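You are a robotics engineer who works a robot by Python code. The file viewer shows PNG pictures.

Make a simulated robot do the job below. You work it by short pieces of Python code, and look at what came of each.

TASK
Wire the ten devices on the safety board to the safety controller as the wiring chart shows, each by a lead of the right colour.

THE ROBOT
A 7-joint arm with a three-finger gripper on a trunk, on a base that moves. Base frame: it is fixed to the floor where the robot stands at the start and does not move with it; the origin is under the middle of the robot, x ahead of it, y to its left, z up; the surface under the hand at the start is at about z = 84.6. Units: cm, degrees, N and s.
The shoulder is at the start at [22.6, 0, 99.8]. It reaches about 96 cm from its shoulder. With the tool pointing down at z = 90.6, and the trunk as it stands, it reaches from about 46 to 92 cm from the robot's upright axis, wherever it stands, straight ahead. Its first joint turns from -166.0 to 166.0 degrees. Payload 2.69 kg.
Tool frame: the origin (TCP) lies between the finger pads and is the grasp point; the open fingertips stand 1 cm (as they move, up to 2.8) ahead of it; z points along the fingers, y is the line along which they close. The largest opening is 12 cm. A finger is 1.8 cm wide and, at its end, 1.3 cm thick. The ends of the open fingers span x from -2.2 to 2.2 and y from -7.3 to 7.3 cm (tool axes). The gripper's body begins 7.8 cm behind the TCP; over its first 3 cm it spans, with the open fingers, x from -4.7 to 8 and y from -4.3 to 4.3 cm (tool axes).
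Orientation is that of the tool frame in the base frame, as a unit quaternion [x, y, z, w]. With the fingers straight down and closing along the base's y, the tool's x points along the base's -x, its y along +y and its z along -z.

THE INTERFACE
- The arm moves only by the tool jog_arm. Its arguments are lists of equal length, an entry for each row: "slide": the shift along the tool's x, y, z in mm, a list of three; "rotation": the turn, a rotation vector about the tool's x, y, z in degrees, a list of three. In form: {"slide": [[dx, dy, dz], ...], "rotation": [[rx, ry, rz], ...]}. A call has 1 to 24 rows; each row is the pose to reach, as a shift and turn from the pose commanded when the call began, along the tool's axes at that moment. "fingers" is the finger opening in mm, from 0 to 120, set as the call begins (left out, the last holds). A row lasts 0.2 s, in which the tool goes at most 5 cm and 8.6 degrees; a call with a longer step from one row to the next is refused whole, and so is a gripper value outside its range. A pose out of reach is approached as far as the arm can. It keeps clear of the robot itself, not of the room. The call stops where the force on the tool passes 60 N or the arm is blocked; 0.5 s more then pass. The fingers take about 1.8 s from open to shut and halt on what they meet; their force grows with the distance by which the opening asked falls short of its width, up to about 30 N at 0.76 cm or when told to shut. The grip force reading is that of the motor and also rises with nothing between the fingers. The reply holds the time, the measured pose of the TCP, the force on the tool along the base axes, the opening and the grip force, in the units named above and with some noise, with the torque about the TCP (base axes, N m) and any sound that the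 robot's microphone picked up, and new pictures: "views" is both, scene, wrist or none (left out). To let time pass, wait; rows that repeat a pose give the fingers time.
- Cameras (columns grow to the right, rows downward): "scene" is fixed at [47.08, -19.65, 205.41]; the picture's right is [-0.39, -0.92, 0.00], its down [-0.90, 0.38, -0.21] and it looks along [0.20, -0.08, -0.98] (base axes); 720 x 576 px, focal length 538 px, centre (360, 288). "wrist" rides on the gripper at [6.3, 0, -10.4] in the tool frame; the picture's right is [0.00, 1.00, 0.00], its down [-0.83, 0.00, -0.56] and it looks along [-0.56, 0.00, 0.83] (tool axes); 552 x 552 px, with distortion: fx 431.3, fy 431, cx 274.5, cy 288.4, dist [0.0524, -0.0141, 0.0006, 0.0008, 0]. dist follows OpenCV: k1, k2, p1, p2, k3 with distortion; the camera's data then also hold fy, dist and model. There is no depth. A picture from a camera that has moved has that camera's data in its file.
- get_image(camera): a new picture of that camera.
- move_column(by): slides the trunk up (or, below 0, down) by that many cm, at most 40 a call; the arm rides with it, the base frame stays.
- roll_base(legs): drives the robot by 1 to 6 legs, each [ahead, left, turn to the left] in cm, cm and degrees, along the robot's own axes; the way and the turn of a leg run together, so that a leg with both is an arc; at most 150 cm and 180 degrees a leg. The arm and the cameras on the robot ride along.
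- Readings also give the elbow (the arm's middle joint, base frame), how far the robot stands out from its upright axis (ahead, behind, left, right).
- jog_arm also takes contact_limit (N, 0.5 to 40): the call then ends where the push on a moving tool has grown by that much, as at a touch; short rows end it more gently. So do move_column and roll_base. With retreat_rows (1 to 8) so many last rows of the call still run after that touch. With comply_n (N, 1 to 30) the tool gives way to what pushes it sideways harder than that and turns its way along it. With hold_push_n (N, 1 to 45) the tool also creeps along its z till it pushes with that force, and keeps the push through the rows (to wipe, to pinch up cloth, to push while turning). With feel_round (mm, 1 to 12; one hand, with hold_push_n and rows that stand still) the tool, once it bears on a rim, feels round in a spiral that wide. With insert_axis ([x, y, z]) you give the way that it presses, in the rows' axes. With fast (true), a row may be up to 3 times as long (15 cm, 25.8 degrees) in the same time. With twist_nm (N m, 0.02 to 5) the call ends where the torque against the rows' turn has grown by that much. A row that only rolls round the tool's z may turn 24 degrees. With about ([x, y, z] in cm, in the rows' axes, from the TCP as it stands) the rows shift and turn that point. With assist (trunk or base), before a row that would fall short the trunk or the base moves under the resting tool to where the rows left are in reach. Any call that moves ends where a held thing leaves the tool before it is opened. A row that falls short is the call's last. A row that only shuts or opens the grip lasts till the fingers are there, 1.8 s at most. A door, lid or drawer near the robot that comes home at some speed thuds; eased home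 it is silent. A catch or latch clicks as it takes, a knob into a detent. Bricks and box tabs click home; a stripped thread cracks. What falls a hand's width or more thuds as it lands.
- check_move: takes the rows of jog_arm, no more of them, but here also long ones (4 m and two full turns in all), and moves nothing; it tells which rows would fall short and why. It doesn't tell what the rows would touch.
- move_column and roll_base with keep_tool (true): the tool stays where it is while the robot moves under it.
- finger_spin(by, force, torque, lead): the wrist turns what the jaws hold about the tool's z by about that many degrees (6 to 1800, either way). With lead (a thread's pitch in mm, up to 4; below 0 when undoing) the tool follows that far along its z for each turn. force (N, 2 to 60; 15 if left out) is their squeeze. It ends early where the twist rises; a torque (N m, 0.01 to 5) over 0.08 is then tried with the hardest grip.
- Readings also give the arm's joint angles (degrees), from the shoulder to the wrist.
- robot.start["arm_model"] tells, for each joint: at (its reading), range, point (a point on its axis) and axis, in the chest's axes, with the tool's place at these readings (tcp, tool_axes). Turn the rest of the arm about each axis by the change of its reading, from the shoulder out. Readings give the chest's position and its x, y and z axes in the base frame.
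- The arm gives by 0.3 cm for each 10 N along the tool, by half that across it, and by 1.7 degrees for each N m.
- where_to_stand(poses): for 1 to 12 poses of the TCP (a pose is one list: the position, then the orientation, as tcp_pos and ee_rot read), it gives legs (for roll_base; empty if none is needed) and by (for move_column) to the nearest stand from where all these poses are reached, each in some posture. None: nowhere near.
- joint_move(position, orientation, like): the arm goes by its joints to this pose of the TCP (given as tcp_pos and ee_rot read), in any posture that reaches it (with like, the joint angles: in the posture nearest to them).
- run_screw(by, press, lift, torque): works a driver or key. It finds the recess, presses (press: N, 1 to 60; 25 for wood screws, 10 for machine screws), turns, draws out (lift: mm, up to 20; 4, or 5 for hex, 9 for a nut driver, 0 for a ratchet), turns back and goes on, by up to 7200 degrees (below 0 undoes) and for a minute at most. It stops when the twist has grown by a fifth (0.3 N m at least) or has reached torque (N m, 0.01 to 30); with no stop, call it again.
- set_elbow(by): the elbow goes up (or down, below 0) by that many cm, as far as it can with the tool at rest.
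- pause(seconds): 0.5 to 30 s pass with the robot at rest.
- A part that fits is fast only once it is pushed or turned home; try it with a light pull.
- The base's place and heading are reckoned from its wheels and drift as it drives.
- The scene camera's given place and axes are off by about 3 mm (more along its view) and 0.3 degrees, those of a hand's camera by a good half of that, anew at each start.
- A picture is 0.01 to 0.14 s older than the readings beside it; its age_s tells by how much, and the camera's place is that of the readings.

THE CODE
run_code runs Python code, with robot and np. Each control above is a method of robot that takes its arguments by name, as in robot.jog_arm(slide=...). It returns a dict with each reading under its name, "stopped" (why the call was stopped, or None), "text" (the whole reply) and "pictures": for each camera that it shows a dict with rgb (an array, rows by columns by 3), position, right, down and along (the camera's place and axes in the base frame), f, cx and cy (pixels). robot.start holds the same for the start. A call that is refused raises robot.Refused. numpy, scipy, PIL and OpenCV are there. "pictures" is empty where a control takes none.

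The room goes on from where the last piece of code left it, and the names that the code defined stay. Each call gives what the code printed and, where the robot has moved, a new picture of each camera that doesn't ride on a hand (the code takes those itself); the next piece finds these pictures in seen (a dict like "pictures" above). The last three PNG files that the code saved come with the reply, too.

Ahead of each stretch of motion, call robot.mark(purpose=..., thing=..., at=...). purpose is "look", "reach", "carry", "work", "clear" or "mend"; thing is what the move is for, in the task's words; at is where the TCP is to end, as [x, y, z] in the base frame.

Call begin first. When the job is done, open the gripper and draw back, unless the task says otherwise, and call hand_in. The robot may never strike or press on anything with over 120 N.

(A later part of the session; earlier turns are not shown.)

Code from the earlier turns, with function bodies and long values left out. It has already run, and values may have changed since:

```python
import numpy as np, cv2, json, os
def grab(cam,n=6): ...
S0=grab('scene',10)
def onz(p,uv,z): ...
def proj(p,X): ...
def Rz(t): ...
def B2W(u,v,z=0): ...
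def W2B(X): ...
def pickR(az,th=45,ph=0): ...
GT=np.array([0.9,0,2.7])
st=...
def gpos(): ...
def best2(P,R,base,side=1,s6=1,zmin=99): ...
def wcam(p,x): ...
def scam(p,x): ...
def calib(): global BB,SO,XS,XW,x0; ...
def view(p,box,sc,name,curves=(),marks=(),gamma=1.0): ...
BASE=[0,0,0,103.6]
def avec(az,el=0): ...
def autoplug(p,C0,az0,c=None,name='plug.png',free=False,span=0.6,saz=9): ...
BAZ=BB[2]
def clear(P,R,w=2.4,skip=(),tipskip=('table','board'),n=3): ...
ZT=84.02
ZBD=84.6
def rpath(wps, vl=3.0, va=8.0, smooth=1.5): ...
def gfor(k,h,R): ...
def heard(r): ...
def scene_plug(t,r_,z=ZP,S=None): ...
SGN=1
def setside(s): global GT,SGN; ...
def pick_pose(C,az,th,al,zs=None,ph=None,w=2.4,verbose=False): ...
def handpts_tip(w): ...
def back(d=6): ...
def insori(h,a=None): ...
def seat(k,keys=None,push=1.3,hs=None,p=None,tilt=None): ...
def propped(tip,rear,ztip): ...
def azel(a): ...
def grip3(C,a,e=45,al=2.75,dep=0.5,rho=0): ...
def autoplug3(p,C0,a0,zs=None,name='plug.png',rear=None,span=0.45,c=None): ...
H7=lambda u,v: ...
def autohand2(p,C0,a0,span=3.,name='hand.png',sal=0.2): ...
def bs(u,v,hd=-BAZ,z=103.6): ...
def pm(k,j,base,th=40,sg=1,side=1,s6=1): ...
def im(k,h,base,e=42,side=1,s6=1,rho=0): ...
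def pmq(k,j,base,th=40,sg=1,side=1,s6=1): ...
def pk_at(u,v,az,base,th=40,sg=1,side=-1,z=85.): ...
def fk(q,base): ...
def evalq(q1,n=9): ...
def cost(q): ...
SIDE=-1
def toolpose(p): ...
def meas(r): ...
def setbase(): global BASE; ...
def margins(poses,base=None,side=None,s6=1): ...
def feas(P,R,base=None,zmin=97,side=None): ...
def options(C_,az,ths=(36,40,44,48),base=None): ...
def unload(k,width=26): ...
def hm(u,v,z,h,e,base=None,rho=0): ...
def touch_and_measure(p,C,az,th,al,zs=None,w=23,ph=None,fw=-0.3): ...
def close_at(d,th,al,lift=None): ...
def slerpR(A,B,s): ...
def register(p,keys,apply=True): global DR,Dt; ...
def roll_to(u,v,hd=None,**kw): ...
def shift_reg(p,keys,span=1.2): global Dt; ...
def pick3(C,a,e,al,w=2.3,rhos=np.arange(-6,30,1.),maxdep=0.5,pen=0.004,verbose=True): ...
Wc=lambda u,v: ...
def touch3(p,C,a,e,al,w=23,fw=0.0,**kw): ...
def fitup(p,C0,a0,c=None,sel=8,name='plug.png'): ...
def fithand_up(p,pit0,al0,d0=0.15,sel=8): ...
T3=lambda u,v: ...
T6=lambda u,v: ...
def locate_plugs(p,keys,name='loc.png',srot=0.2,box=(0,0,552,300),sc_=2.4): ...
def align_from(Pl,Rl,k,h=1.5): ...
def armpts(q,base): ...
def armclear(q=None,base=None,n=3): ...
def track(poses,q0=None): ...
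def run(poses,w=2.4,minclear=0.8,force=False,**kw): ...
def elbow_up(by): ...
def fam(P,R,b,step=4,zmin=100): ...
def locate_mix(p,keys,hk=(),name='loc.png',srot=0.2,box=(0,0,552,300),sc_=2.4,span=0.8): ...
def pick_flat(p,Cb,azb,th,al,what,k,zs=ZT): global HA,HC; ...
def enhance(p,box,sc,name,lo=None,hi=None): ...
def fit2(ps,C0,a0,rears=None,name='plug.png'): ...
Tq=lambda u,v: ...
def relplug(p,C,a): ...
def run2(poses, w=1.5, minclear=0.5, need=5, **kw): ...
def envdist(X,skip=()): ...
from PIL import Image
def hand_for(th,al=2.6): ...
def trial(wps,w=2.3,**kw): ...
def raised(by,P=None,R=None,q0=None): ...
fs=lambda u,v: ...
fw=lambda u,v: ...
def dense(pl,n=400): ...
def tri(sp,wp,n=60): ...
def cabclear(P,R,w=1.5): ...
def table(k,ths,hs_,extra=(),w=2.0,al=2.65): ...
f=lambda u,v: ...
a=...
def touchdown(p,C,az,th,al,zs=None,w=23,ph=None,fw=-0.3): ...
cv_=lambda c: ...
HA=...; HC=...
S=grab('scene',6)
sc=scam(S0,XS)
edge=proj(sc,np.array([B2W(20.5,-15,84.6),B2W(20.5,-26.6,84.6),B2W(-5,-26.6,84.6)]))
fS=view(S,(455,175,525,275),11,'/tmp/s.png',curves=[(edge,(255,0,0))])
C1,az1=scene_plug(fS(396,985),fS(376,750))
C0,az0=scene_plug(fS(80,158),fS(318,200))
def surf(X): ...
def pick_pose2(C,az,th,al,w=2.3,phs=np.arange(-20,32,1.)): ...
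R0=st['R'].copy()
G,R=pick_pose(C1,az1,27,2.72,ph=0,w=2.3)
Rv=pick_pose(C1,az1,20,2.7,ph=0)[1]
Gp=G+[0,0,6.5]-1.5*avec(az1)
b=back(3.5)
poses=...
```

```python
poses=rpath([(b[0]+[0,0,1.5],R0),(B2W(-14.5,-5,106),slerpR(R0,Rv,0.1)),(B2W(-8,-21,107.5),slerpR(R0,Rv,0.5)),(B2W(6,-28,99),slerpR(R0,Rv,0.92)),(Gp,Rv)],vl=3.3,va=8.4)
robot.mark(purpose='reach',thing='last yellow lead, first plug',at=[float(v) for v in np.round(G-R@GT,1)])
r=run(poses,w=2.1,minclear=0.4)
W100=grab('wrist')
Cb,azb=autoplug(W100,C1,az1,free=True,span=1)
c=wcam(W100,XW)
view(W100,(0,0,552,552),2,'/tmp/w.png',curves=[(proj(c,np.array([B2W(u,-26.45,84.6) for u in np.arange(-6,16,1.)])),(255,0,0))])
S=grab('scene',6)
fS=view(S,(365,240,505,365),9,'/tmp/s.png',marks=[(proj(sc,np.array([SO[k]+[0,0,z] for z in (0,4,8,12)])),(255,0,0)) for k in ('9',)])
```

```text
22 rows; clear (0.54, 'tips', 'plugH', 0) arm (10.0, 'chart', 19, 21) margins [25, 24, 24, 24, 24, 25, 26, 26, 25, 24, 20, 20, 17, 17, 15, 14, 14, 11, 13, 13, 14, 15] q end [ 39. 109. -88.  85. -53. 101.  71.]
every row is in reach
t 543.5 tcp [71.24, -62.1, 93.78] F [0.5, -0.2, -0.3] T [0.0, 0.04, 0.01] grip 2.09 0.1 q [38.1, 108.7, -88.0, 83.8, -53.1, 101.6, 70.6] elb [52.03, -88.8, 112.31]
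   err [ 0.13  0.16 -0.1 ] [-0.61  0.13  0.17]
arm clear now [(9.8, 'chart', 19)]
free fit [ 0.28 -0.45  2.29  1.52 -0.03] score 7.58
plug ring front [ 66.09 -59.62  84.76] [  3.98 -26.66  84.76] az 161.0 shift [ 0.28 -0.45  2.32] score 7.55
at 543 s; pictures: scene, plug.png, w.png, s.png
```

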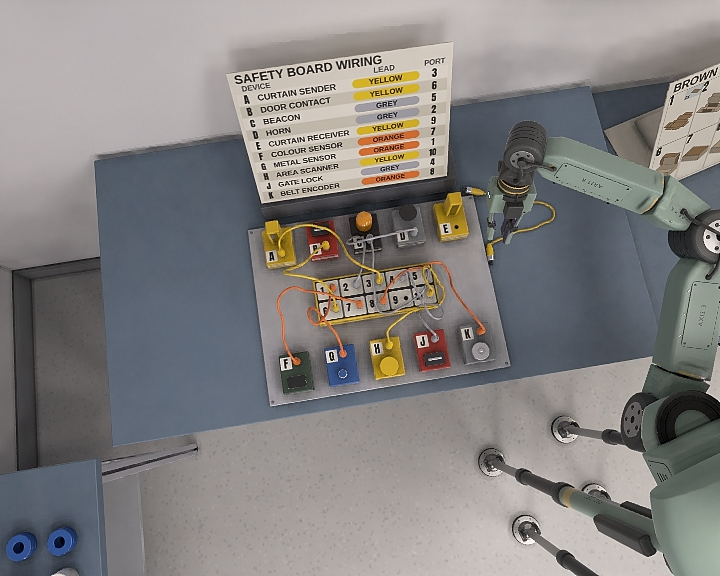

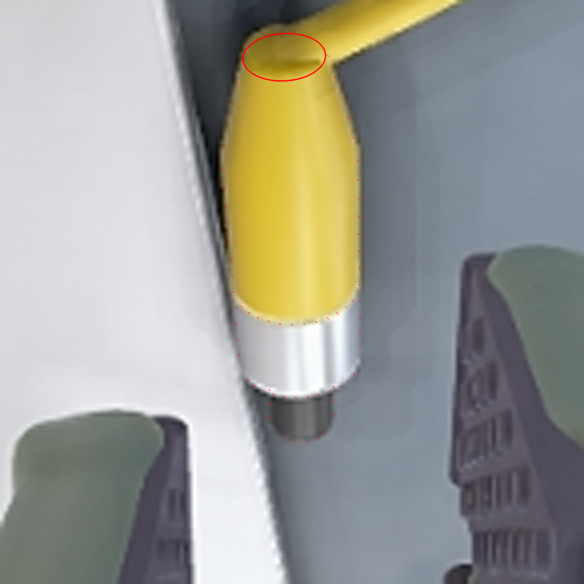

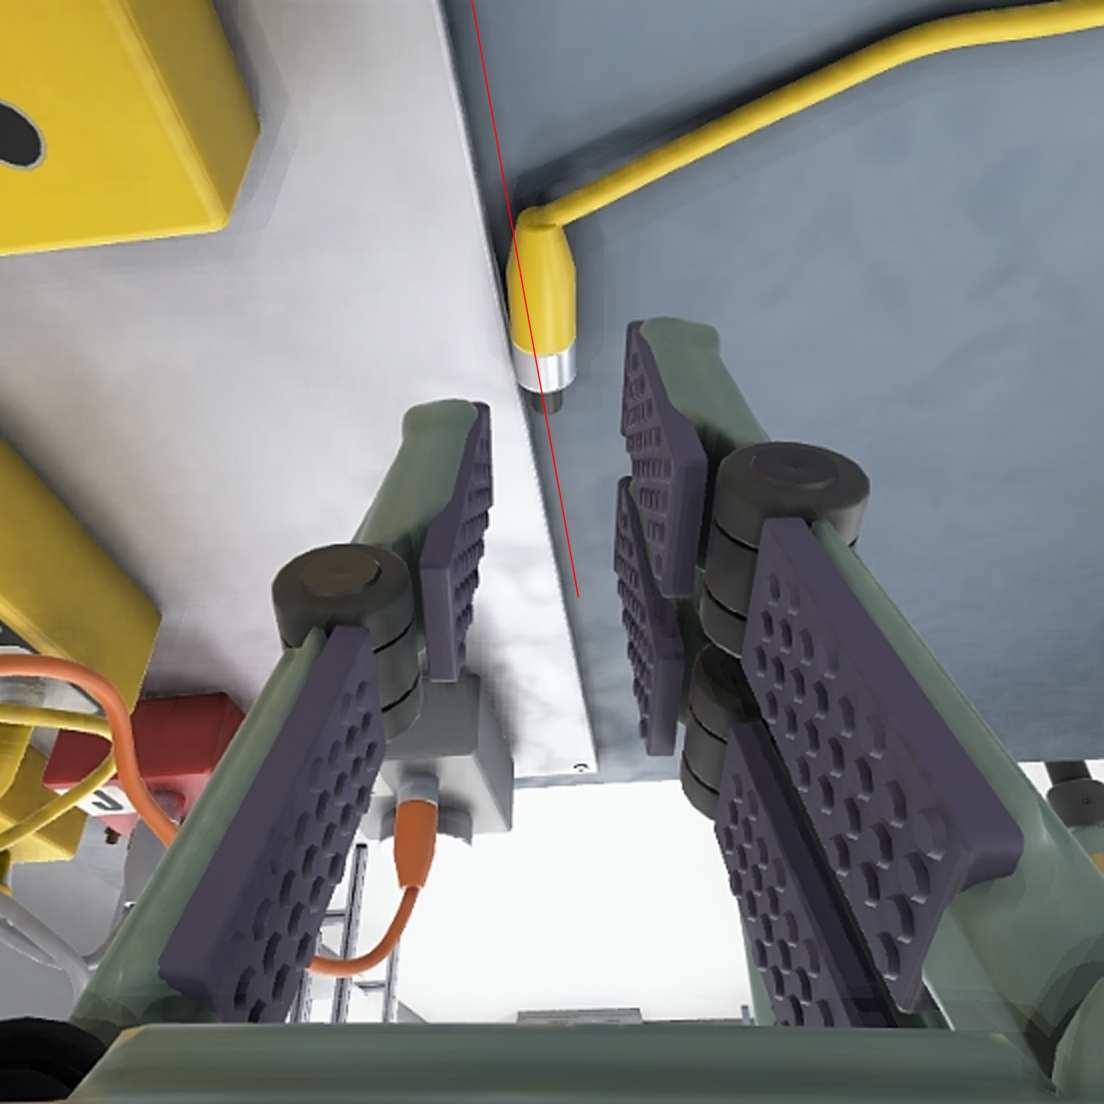

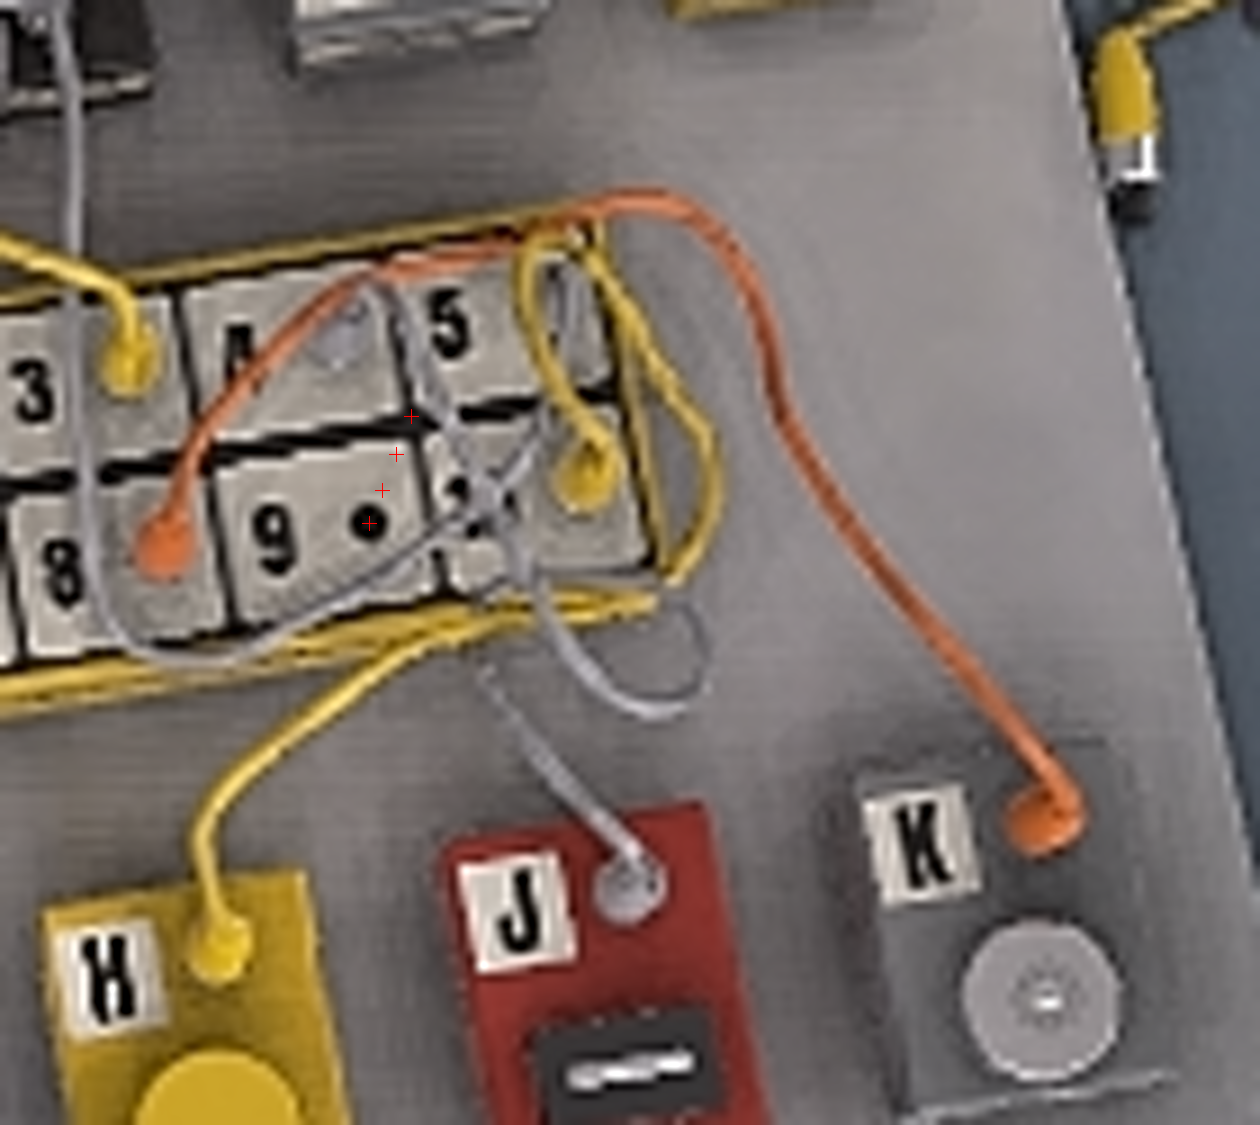

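```python
c=wcam(W100,XW);print([np.round(W2B(onz(c,np.array(p)/2,84.6)),2) for p in ((440,0),(497,280),(545,500))])
def surf(X):
    B=W2B(X);on=(B[...,1]>-26.0)&(B[...,1]<27.7)&(np.abs(B[...,0])<20.55);return np.where(on,ZBD,ZT)
for th in (26,29):
    print([pick_pose2(Cb,azb,th,2.63,phs=[p_]) for p_ in (-4,-2,0,2,4,6)])
    d,ph=pick_pose2(Cb,azb,th,2.63);G,R=pick_pose(Cb,azb,th,2.63,ph=ph,w=2.3);q=track([(G-R@GT,R)])[0];print(th,d,ph,clear(G-R@GT,R,n=3),armclear(q,n=2),np.round(q))
```

```text
[array([ 12.01, -25.92,  84.6 ]), array([  6.54, -25.92,  84.6 ]), array([ -0.94, -26.01,  84.6 ])]
[(0.0, -4), (0.08, -2), (0.16, 0), (0.07, 2), (-0.01, 4), (-0.1, 6)]
26 0.16 0.0 [(1.94, 'links', 'E'), (2.06, 'palm', 'Etop'), (2.78, 'tips', 'E')] [(5.8, 'chart', 19), (8.4, 'Etop', 19)] [ 37. 102. -92.  86. -54.  99.  69.]
[(-0.06, -4), (0.02, -2), (0.11, 0), (0.07, 2), (-0.01, 4), (-0.1, 6)]
29 0.12 1.0 [(1.71, 'links', 'E'), (1.82, 'palm', 'Etop'), (2.63, 'tips', 'E')] [(4.4, 'chart', 19), (7.8, 'Etop', 19)] [ 36. 102. -93.  83. -52. 101.  69.]
at 543 s; pictures: none, as the robot has not moved
```

```python
W101,ok=pick_flat(W100,Cb,azb,28,2.63,'last yellow lead, first plug to socket E','E',zs=None)
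print(ok,HC,HA,armclear(n=2))
```

```text
roll 0.0 depth 0.21
clear (1.99, 'links', 'E', 4) margin 16
every row is in reach
t 544.8 tcp [69.83, -61.39, 87.65] F [-0.3, 0.0, -0.2] T [-0.01, -0.01, 0.02] grip 2.25 0.0 q [37.1, 101.8, -91.6, 84.2, -52.4, 100.7, 68.0] elb [53.49, -89.0, 108.07]
   err [-0.09 -0.13 -0.06] [ 0.   -0.21  0.28]
t 546.1 tcp [69.75, -61.47, 87.51] F [-0.6, -0.3, -0.1] T [-0.03, -0.01, 0.03] grip 2.25 0.1 q [37.1, 101.8, -91.7, 84.3, -52.5, 100.6, 68.0] elb [53.28, -89.06, 107.94]
   extra {'stopped in row 4': "the force on the tool changed by as much as was asked; the commanded pose now lies on the row's line, as far along as the tool got"} 
   err [-0.17 -0.21  0.6 ] [-0.11 -0.19  0.31]
grip point - plan [ 0.04 -0.08  0.23] [0.   0.   0.23]
free fit [-0.    0.08 -1.53  0.94 -0.01] score 5.94
plug ring front [ 66.1  -59.66  84.76] [  4.   -26.7   84.76] az 159.4 shift [-0.03  0.08 -1.57] score 5.91
along 2.67 lat -0.04 dyaw -1.6
t 546.9 tcp [69.75, -61.47, 87.5] F [-0.3, 1.2, 0.7] T [0.01, -0.02, -0.01] grip 1.48 28.5 q [37.1, 101.8, -91.7, 84.3, -52.5, 100.6, 68.0] elb [53.28, -89.06, 107.94]
   extra {'mean force': [0.2, -0.42, -0.11]} 
   err [-0.17 -0.21 -0.09] [-0.11 -0.19  0.31]
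in hand: pitch 28.4 yaw 1.1 along 2.51 depth 0.09 y 0.01 score 6.48 [-1.35  0.06  3.81]
True [-1.35  0.06  3.81] [-0.88  0.02  0.48] [(5.1, 'chart', 19), (8.7, 'Etop', 19)]
at 547 s; pictures: scene, touch.png, plug.png, hand.png
```

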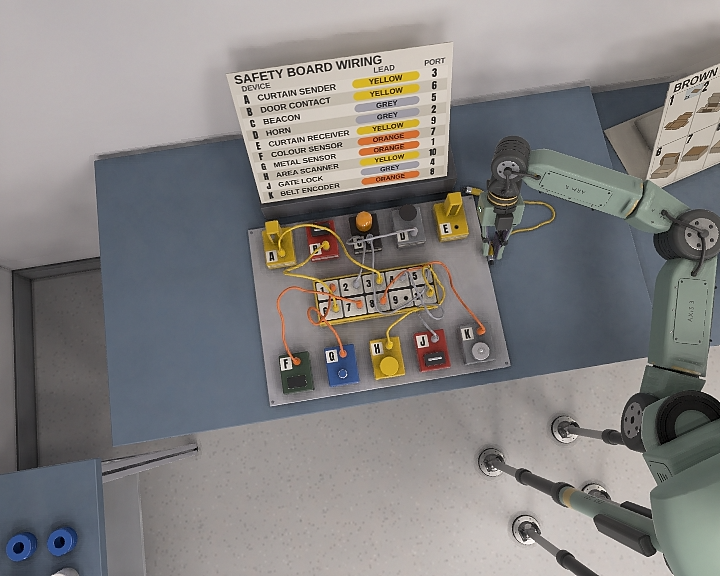

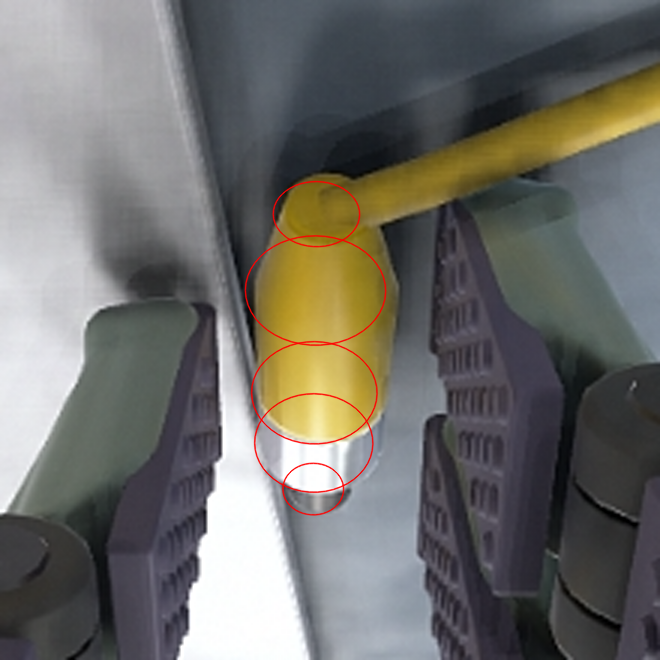

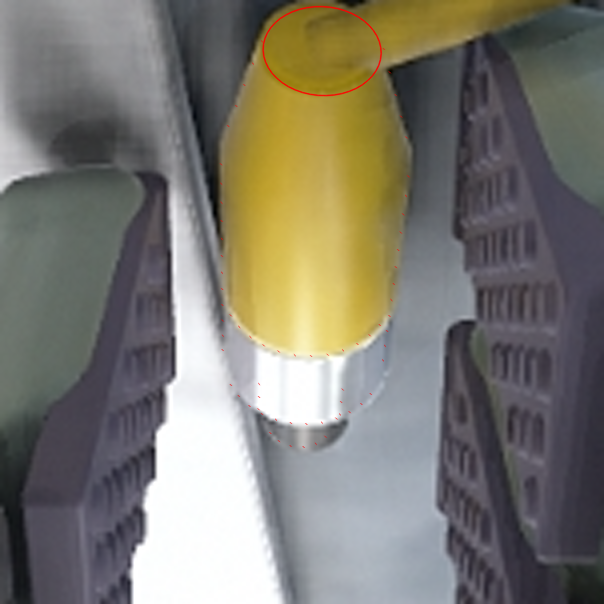

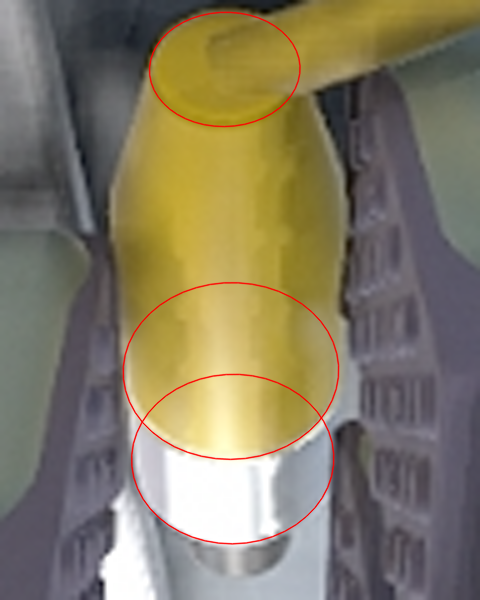

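```python
import linecache
Ri=insori(45);R0=st['R'].copy()
wB=[(gpos()+[0,0,4.5],slerpR(R0,Ri,0.1)),(B2W(7.5,-26,94.5),slerpR(R0,Ri,0.55)),(gfor('E',5.0,Ri),Ri)]
poses=trial(wB,w=1.5)
print([armclear(q,n=1)[0][0] for q in track(poses)]);print(armclear(track(poses+[(SO['E']-Ri@HC,Ri)])[-1],n=2))
```

```text
14 (1.65, 'tips', 'Etop', 13) (6.7, 'chart', 19, 0) [19, 18, 18, 21, 23, 24, 27, 23, 19, 16, 14, 12, 12, 12]
0 [  6.6 -26.9  86. ] [174.  64. 177.] [ 38. 103. -90.  86. -53. 100.  68.] [(3.02, 'links', 'E')]
3 [  6.9 -26.6  91.1] [131.  80. 124.] [ 47. 108. -81. 101. -62.  90.  65.] [(5.34, 'tips', 'E')]
6 [  7.5 -26.   93.9] [52. 70. 33.] [ 56. 107. -72. 117. -76.  79.  61.] [(7.19, 'tips', 'E')]
9 [  9.7 -23.3  95. ] [44. 49. 13.] [ 61. 102. -72. 129. -98.  66.  59.] [(5.15, 'tips', 'Etop')]
12 [ 12.  -20.3  95.6] [45. 31.  2.] [  63.   93.  -78.  134. -124.   54.   57.] [(1.96, 'tips', 'Etop')]
13 [ 12.3 -20.   95.7] [46. 28.  1.] [  63.   92.  -79.  134. -127.   52.   56.] [(1.65, 'tips', 'Etop')]
[6.7, 10.2, 13.9, 15.1, 15.2, 15.3, 15.3, 15.1, 14.8, 14.4, 14.0, 13.1, 12.2, 11.3]
[(7.7, 'table2', 7), (10.4, 'table', 2)]
at 547 s; pictures: none, as the robot has not moved
```

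```python
robot.mark(purpose='carry',thing='last yellow lead, first plug to socket E',at=[float(v) for v in np.round(poses[-1][0],1)])
r=run(poses,w=1.5)
W102=grab('wrist');c=wcam(W102,XW)
view(W102,(0,0,552,552),2,'/tmp/w.png',marks=[(proj(c,np.array([SO[k] for k in SO if (SO[k]-c['position'])@c['along']>3])),(255,0,0))])
out=autohand2(W102,HC,HA)
```

```text
14 rows; clear (1.65, 'tips', 'Etop', 13) arm (6.7, 'chart', 19, 0) margins [19, 18, 18, 21, 23, 24, 27, 23, 19, 16, 14, 12, 12, 12] q end [  63.   92.  -79.  134. -127.   52.   56.]
every row is in reach
t 550.2 tcp [73.98, -57.15, 96.23] F [1.2, -0.5, 0.3] T [-0.06, 0.05, 0.01] grip 1.48 29.6 q [64.1, 95.1, -80.1, 134.6, -126.8, 49.4, 57.9] elb [41.71, -101.27, 104.46]
   err [-0.25  0.02  0.06] [ 0.13 -0.05  0.11]
arm clear now [(12.7, 'table2', 1)]
in hand: pitch 26.9 yaw 1.3 along 2.53 depth 0.03 y 0.03 score 6.88 [-1.37  0.08  3.81]
at 551 s; pictures: scene, w.png, hand.png
```

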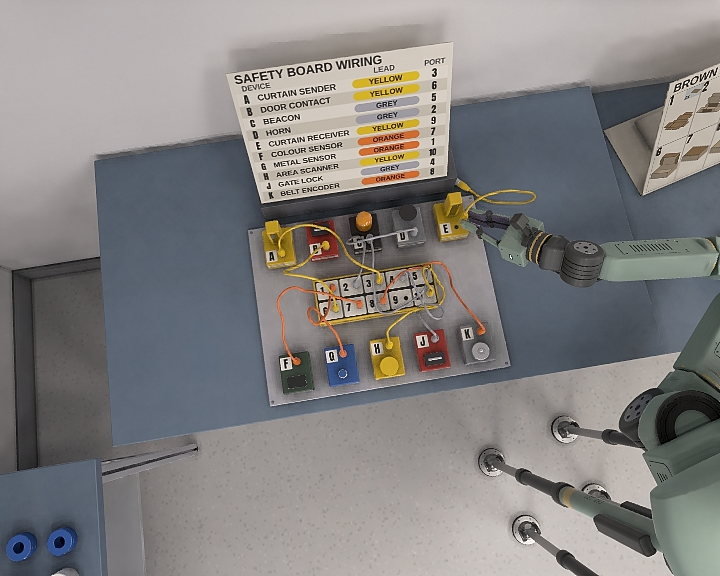

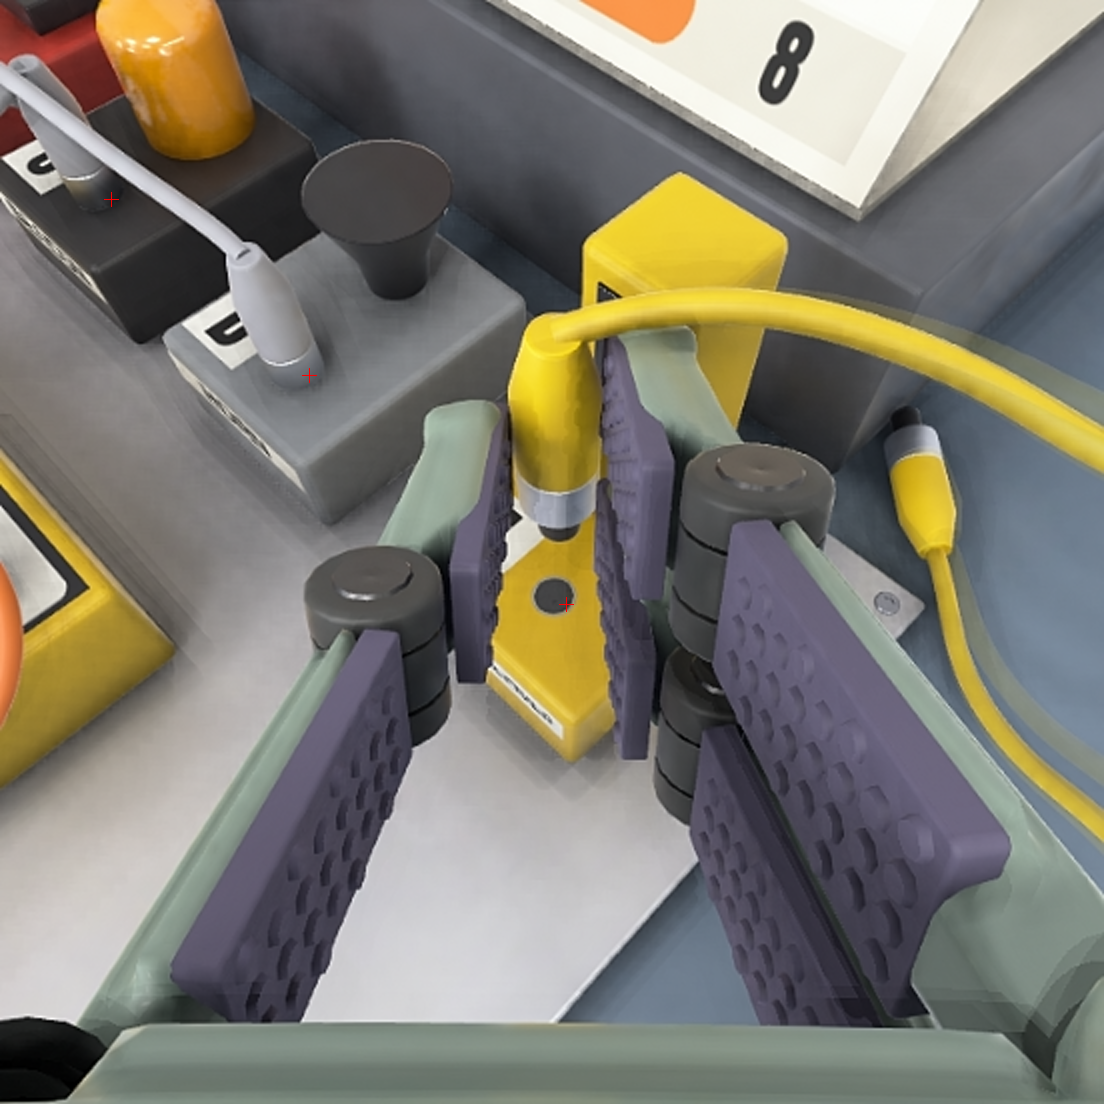

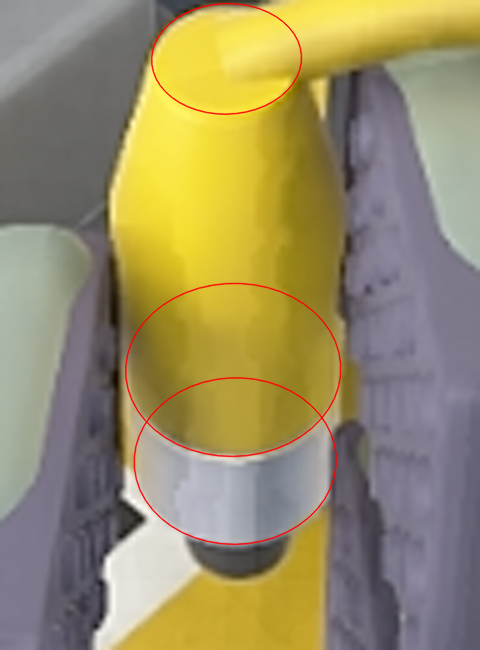

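```python
HC,HA=out
W102=grab('wrist',1)
Pl,Rl=locate_mix(W102,['D','C'],['E'],box=(0,0,400,350),sc_=2.4)
print(W2B(Pl+Rl@HC)-W2B(SO['E']),Rl@HA)
r=align_from(Pl,Rl,'E')
W103=grab('wrist')
Pl,Rl=locate_mix(W103,['D'],[],box=(0,0,552,400),sc_=2.2,name='loc2.png')
print(W2B(Pl+Rl@HC)-W2B(SO['E']),Rl@HA,armclear(n=1));out=autohand2(W103,HC,HA)
```

```text
shift [ 0.1  -0.36 -0.22  0.21  0.16 -0.1 ] score 6.22
[-0.12 -0.38  4.92] [-0.02 -0.01 -1.  ]
now: ring - hole [-0.21 -0.34  4.92]
t 552.1 tcp [74.22, -57.07, 92.69] F [0.2, 0.0, -0.4] T [0.01, 0.0, 0.0] grip 1.48 29.9 q [63.8, 89.0, -85.1, 135.8, -136.7, 49.4, 59.4] elb [42.27, -101.2, 100.5]
   err [0.06 0.12 0.08] [ 0.17 -0.36  0.11]
shift [ 0.16 -0.31 -0.05  0.1   0.18  0.02] score 5.87
[0.21 0.07 1.61] [ 0.    0.01 -1.  ] [(9.3, 'table2', 7)]
in hand: pitch 26.4 yaw 1.0 along 2.55 depth 0.01 y 0.02 score 7.04 [-1.39  0.07  3.83]
at 552 s; pictures: scene, loc.png, loc2.png, hand.png
```

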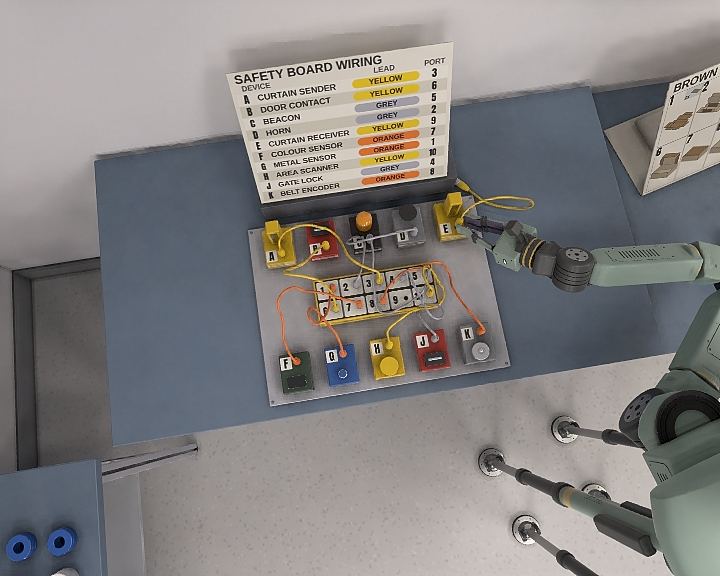

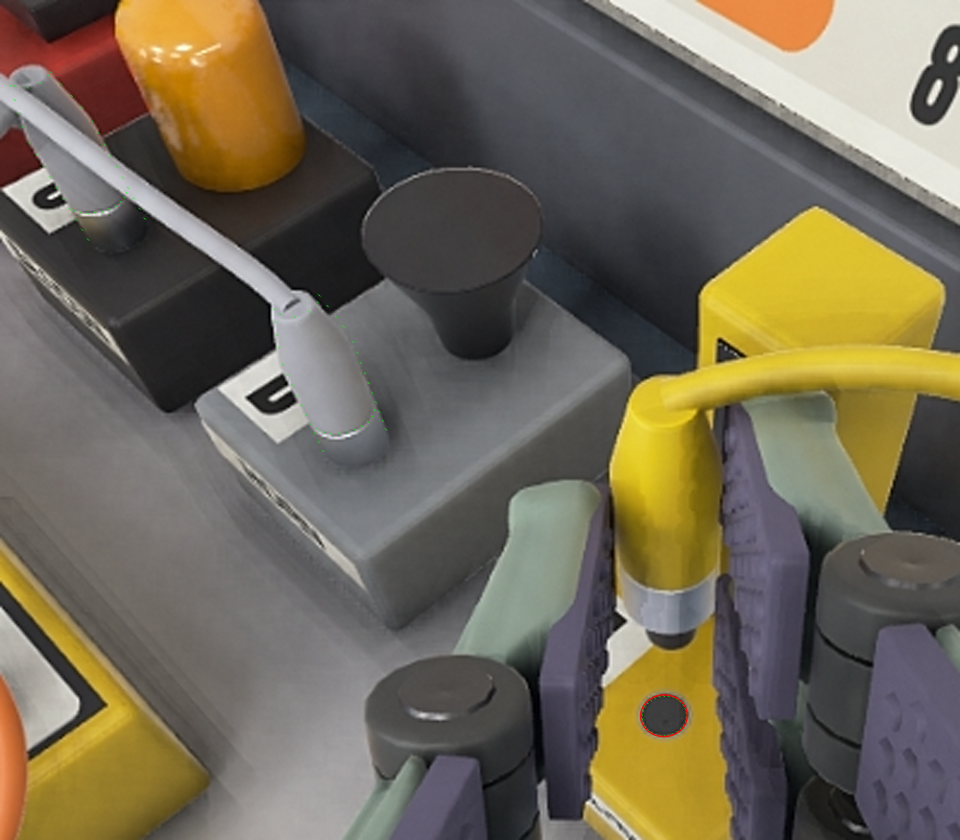

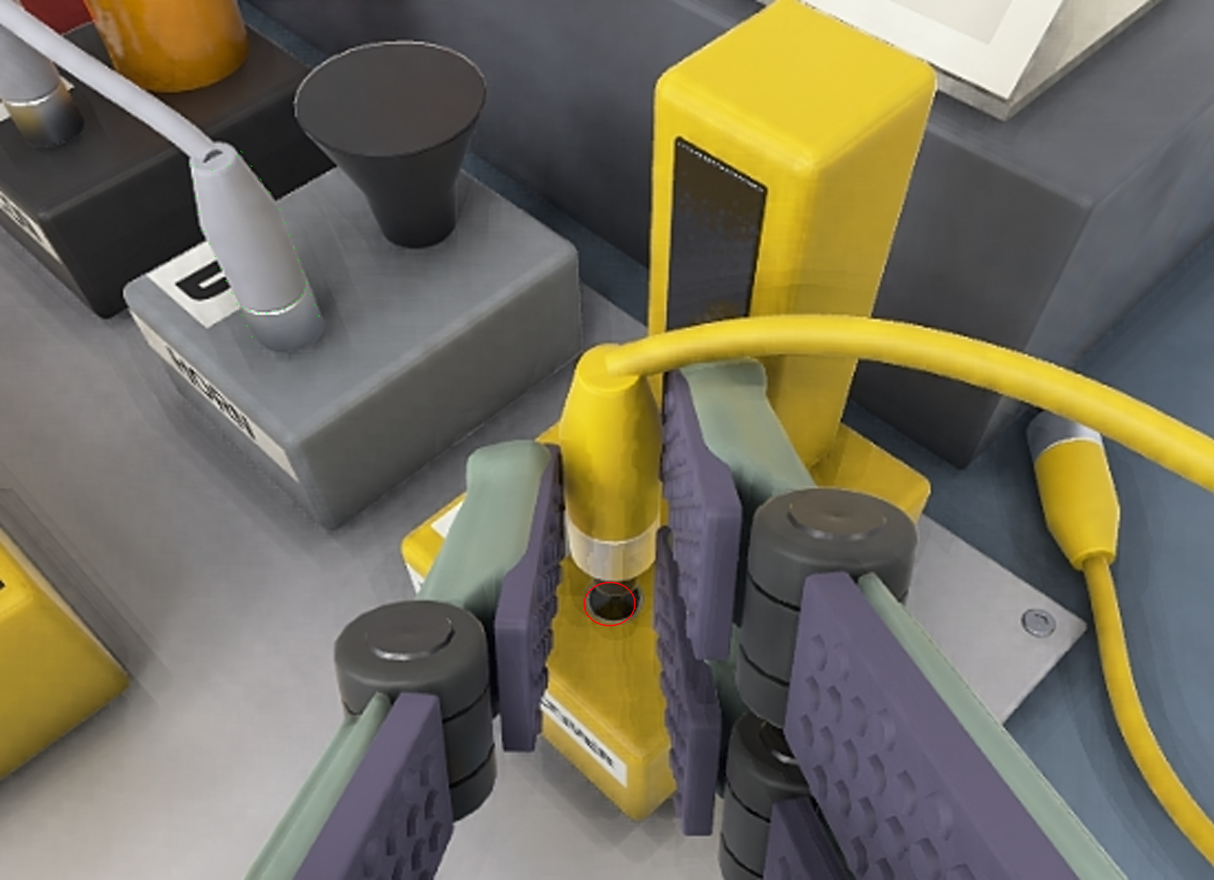

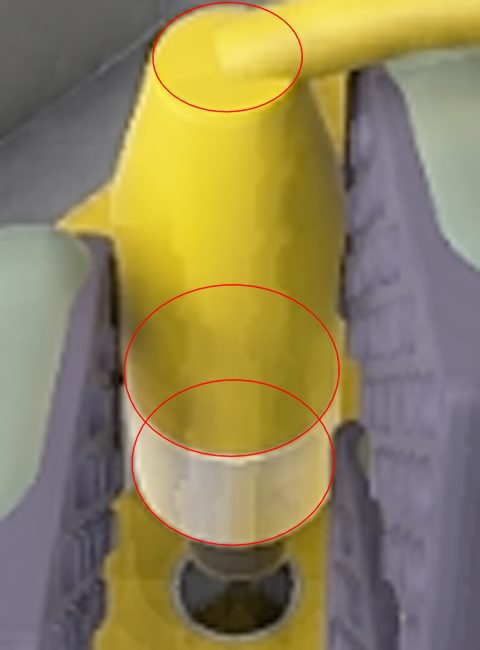

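```python
HC,HA=out
Pl,Rl=locate_mix(W103,['D'],['E'],box=(200,180,360,330),sc_=5,name='loc2.png',span=0.48)
d=Pl+Rl@HC-SO['E'];print(W2B(Pl+Rl@HC)-W2B(SO['E']))
if np.hypot(*d[:2])<0.25:
    st['P'],st['R']=Pl,Rl
    r=seat('E',hs={},p=W103,tilt=15)
    print(heard(st['last']))
    W104=grab('wrist');view(W104,(0,0,552,552),1.8,'/tmp/w.png')
```

```text
shift [ 0.07 -0.27 -0.11  0.36  0.26 -0.49] score 6.71
[0.12 0.1  1.53]
ring - hole [0.14 0.07 1.53]
t 554.2 tcp [74.07, -57.07, 91.89] F [0.2, 0.6, 2.7] T [0.07, -0.09, 0.0] grip 1.48 29.4 q [64.2, 87.8, -86.2, 136.1, -138.5, 49.2, 59.2] elb [42.09, -101.48, 99.53]
   err [-0.08  0.15  0.17] [-0.24 -0.48  0.3 ]
finger gap -0.28, tilt 15 -> 0.18
t 557.0 tcp [74.14, -56.99, 91.46] F [0.1, 0.3, 19.5] T [0.29, -0.42, -0.01] grip 1.48 30.4 q [59.7, 99.0, -84.1, 129.9, -116.4, 52.3, 53.2] elb [43.75, -99.37, 106.67]
   extra {'heard': 'snap'} 
   err [-0.18  0.13  0.93] [ 0.35 -1.43  0.72]
snap
at 559 s; pictures: scene, loc2.png, w.png
```

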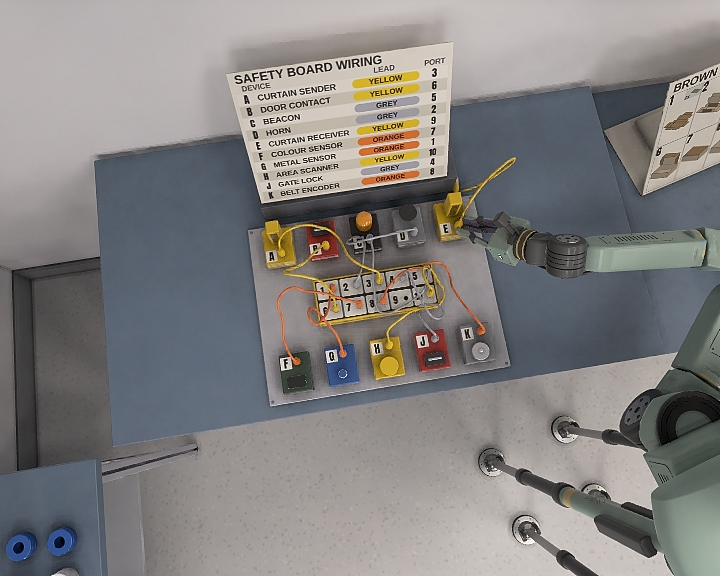

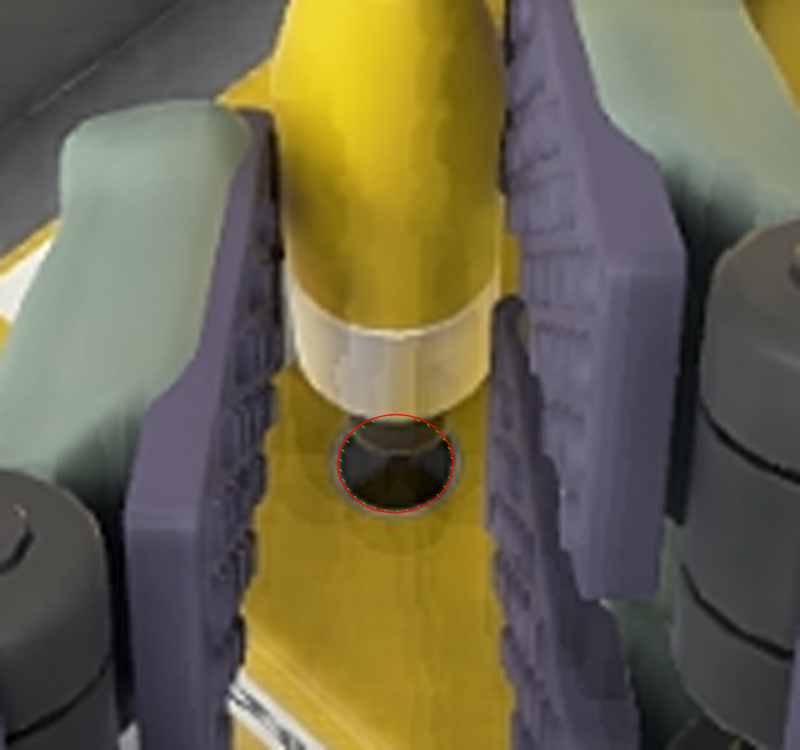

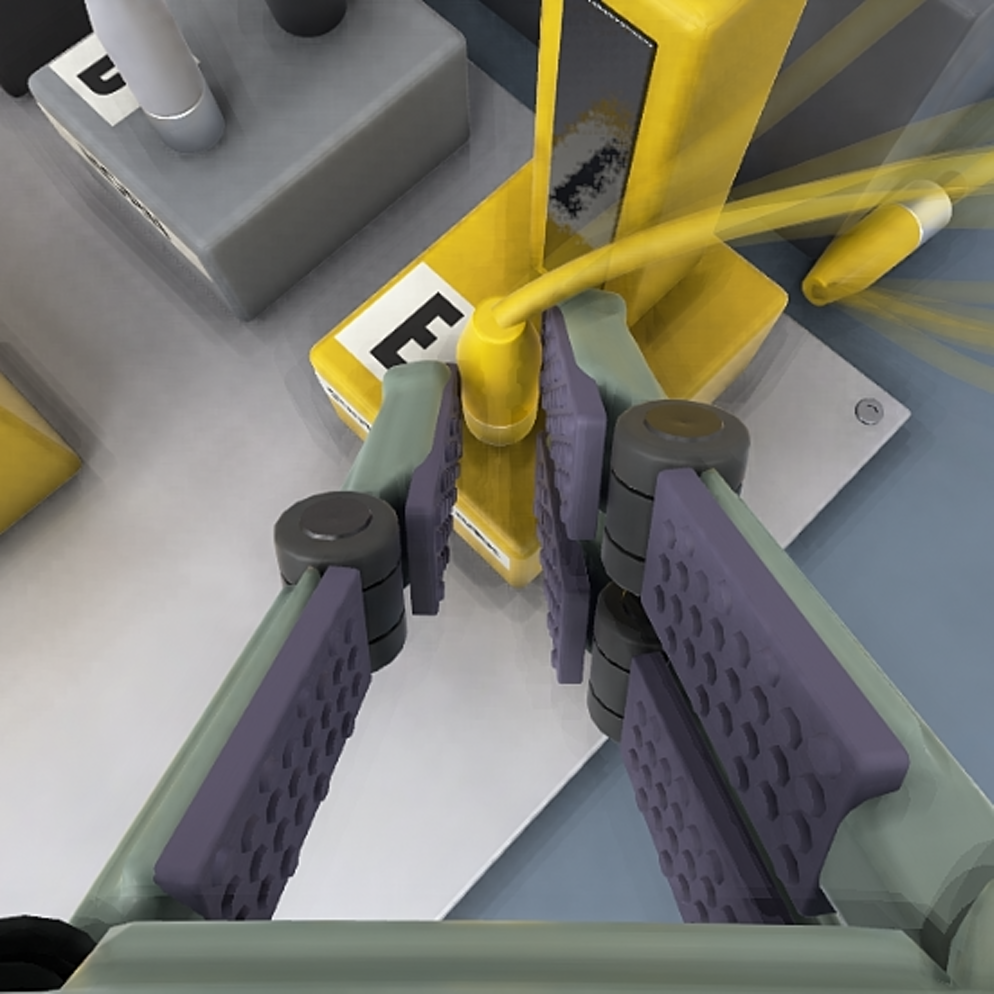

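```python
r=unload('E',width=22)
import time
time.sleep(2.5)
W105=grab('wrist',1);view(W105,(276,0,552,276),4,'/tmp/w.png')
S=grab('scene',1);fS=view(S,(425,140,545,260),9,'/tmp/s.png')
```

```text
t 560.0 tcp [74.18, -56.97, 91.5] F [0.1, 0.6, 5.9] T [0.1, -0.12, 0.04] grip 1.48 30.2 q [59.5, 99.5, -83.7, 129.4, -114.7, 52.7, 52.6] elb [43.94, -99.62, 107.08]
   err [-0.14  0.15  0.15] [-0.13 -0.61  0.72]
at 562 s; pictures: scene, w.png, s.png
```

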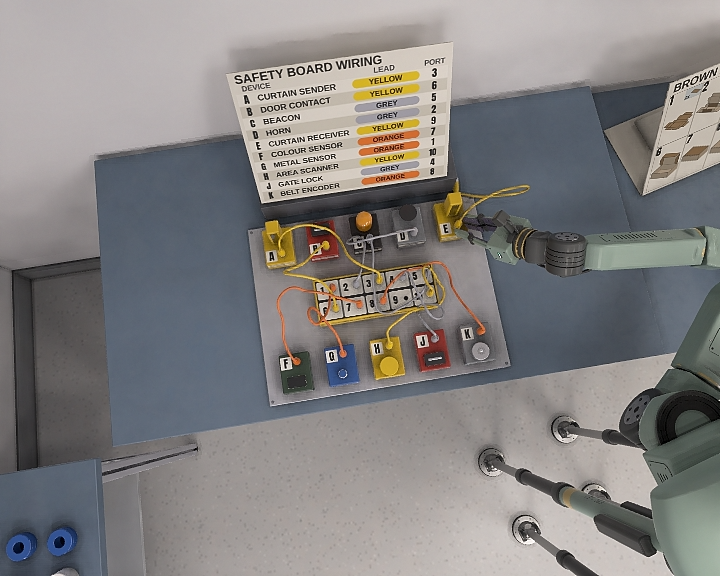

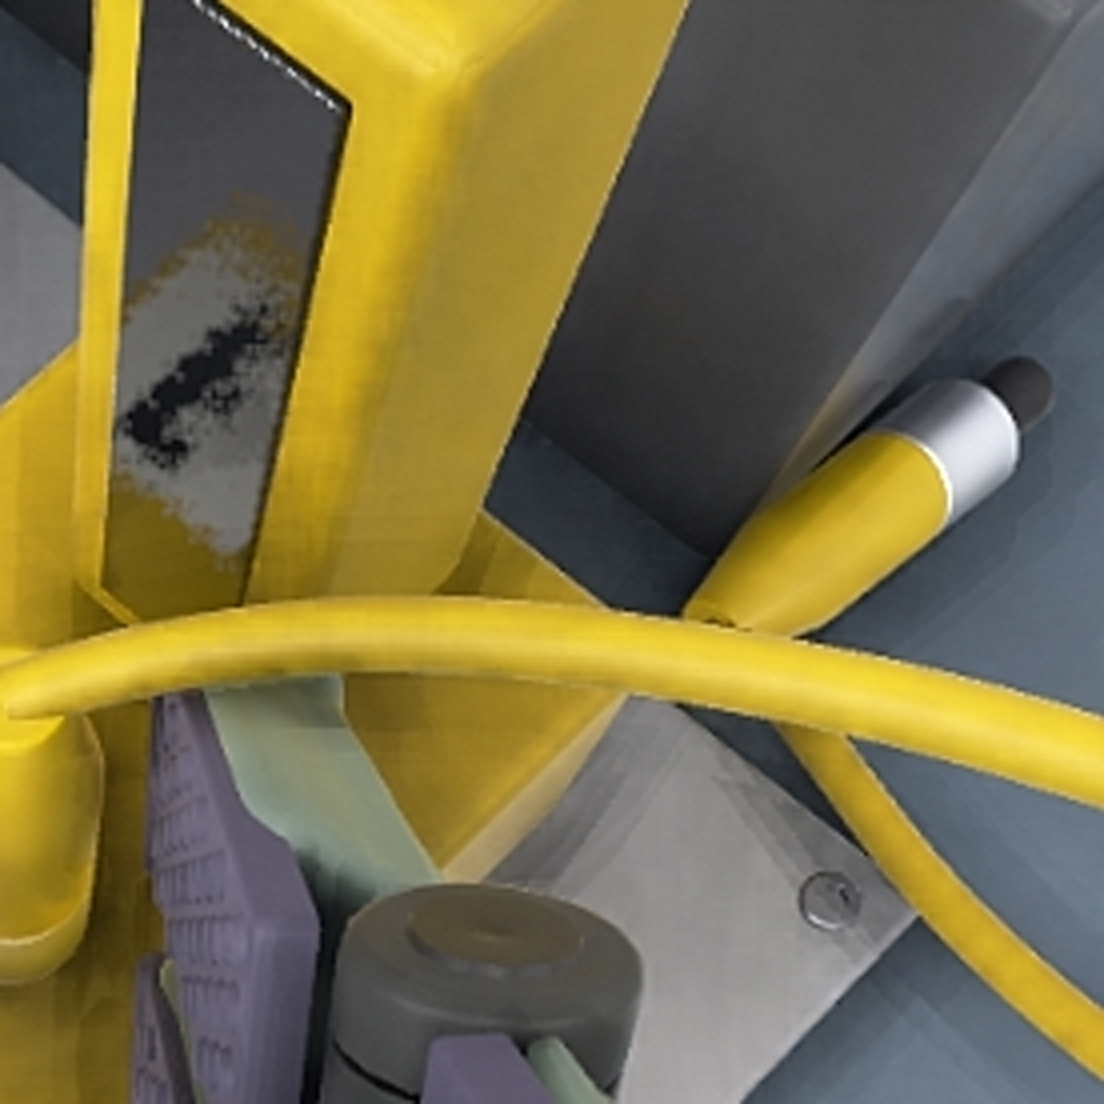

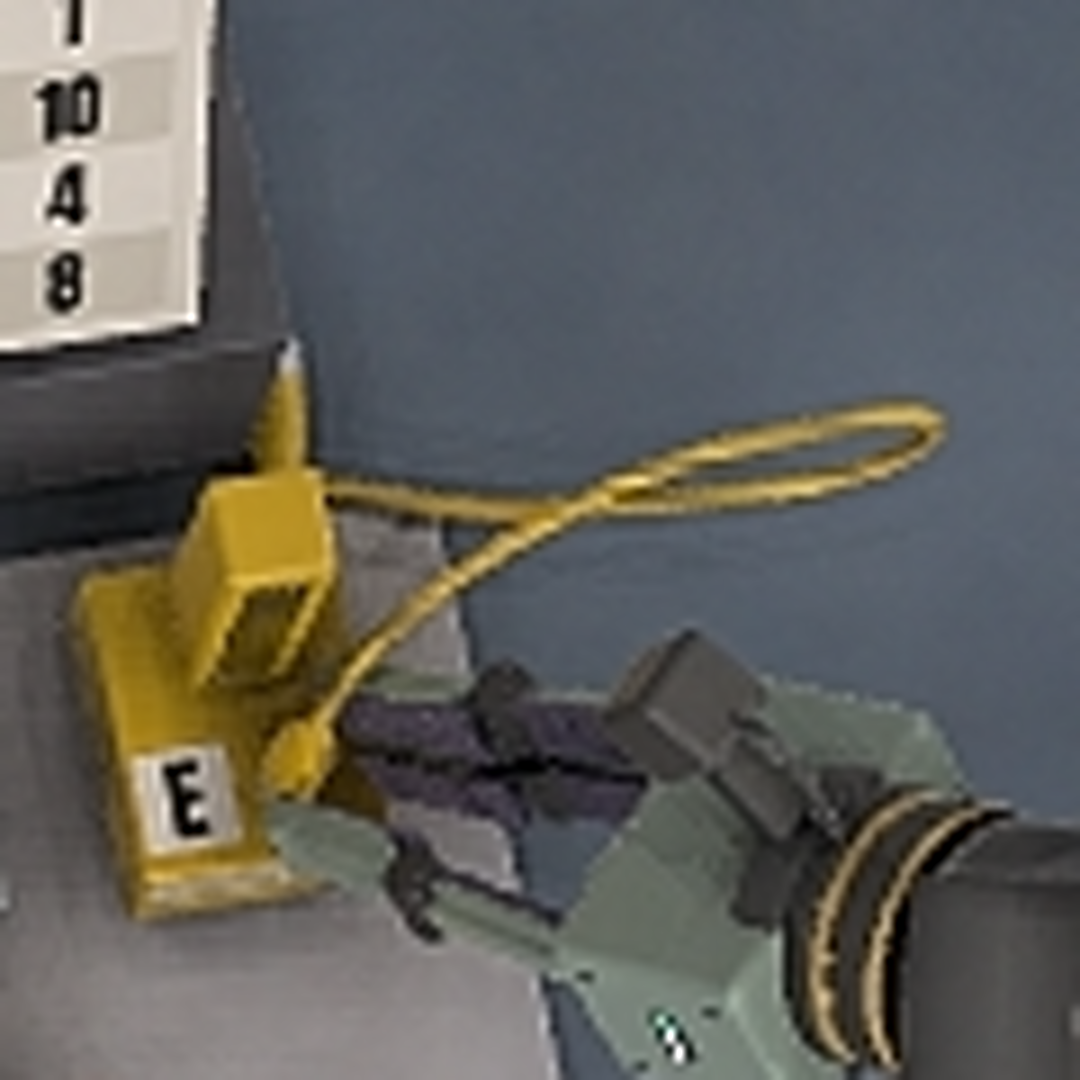

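```python
ims=[]
for i in range(6):
    time.sleep(0.9);p=robot.get_image(camera='scene');ims.append(p['pictures']['scene']['rgb'][140:240,440:550]);print(p['time'])
a=np.vstack([np.hstack(ims[:3]),np.hstack(ims[3:])]);Image.fromarray(np.asarray(a,np.uint8)).resize((1320,800),Image.BICUBIC).save('/tmp/s.png')
```

```text
Traceback (most recent call last):
  File "code230", line 3, in <module>
    time.sleep(0.9);p=robot.get_image(camera='scene');ims.append(p['pictures']['scene']['rgb'][140:240,440:550]);print(p['time'])
                                                                                                                       ~^^^^^^^^
KeyError: 'time'
at 562 s; pictures: none, as the robot has not moved
```

```python
W105=grab('wrist',2);view(W105,(0,0,552,552),2,'/tmp/w.png')
S=grab('scene',4);fS=view(S,(425,140,545,260),9,'/tmp/s.png')
```

```text
at 562 s; pictures: w.png, s.png
```

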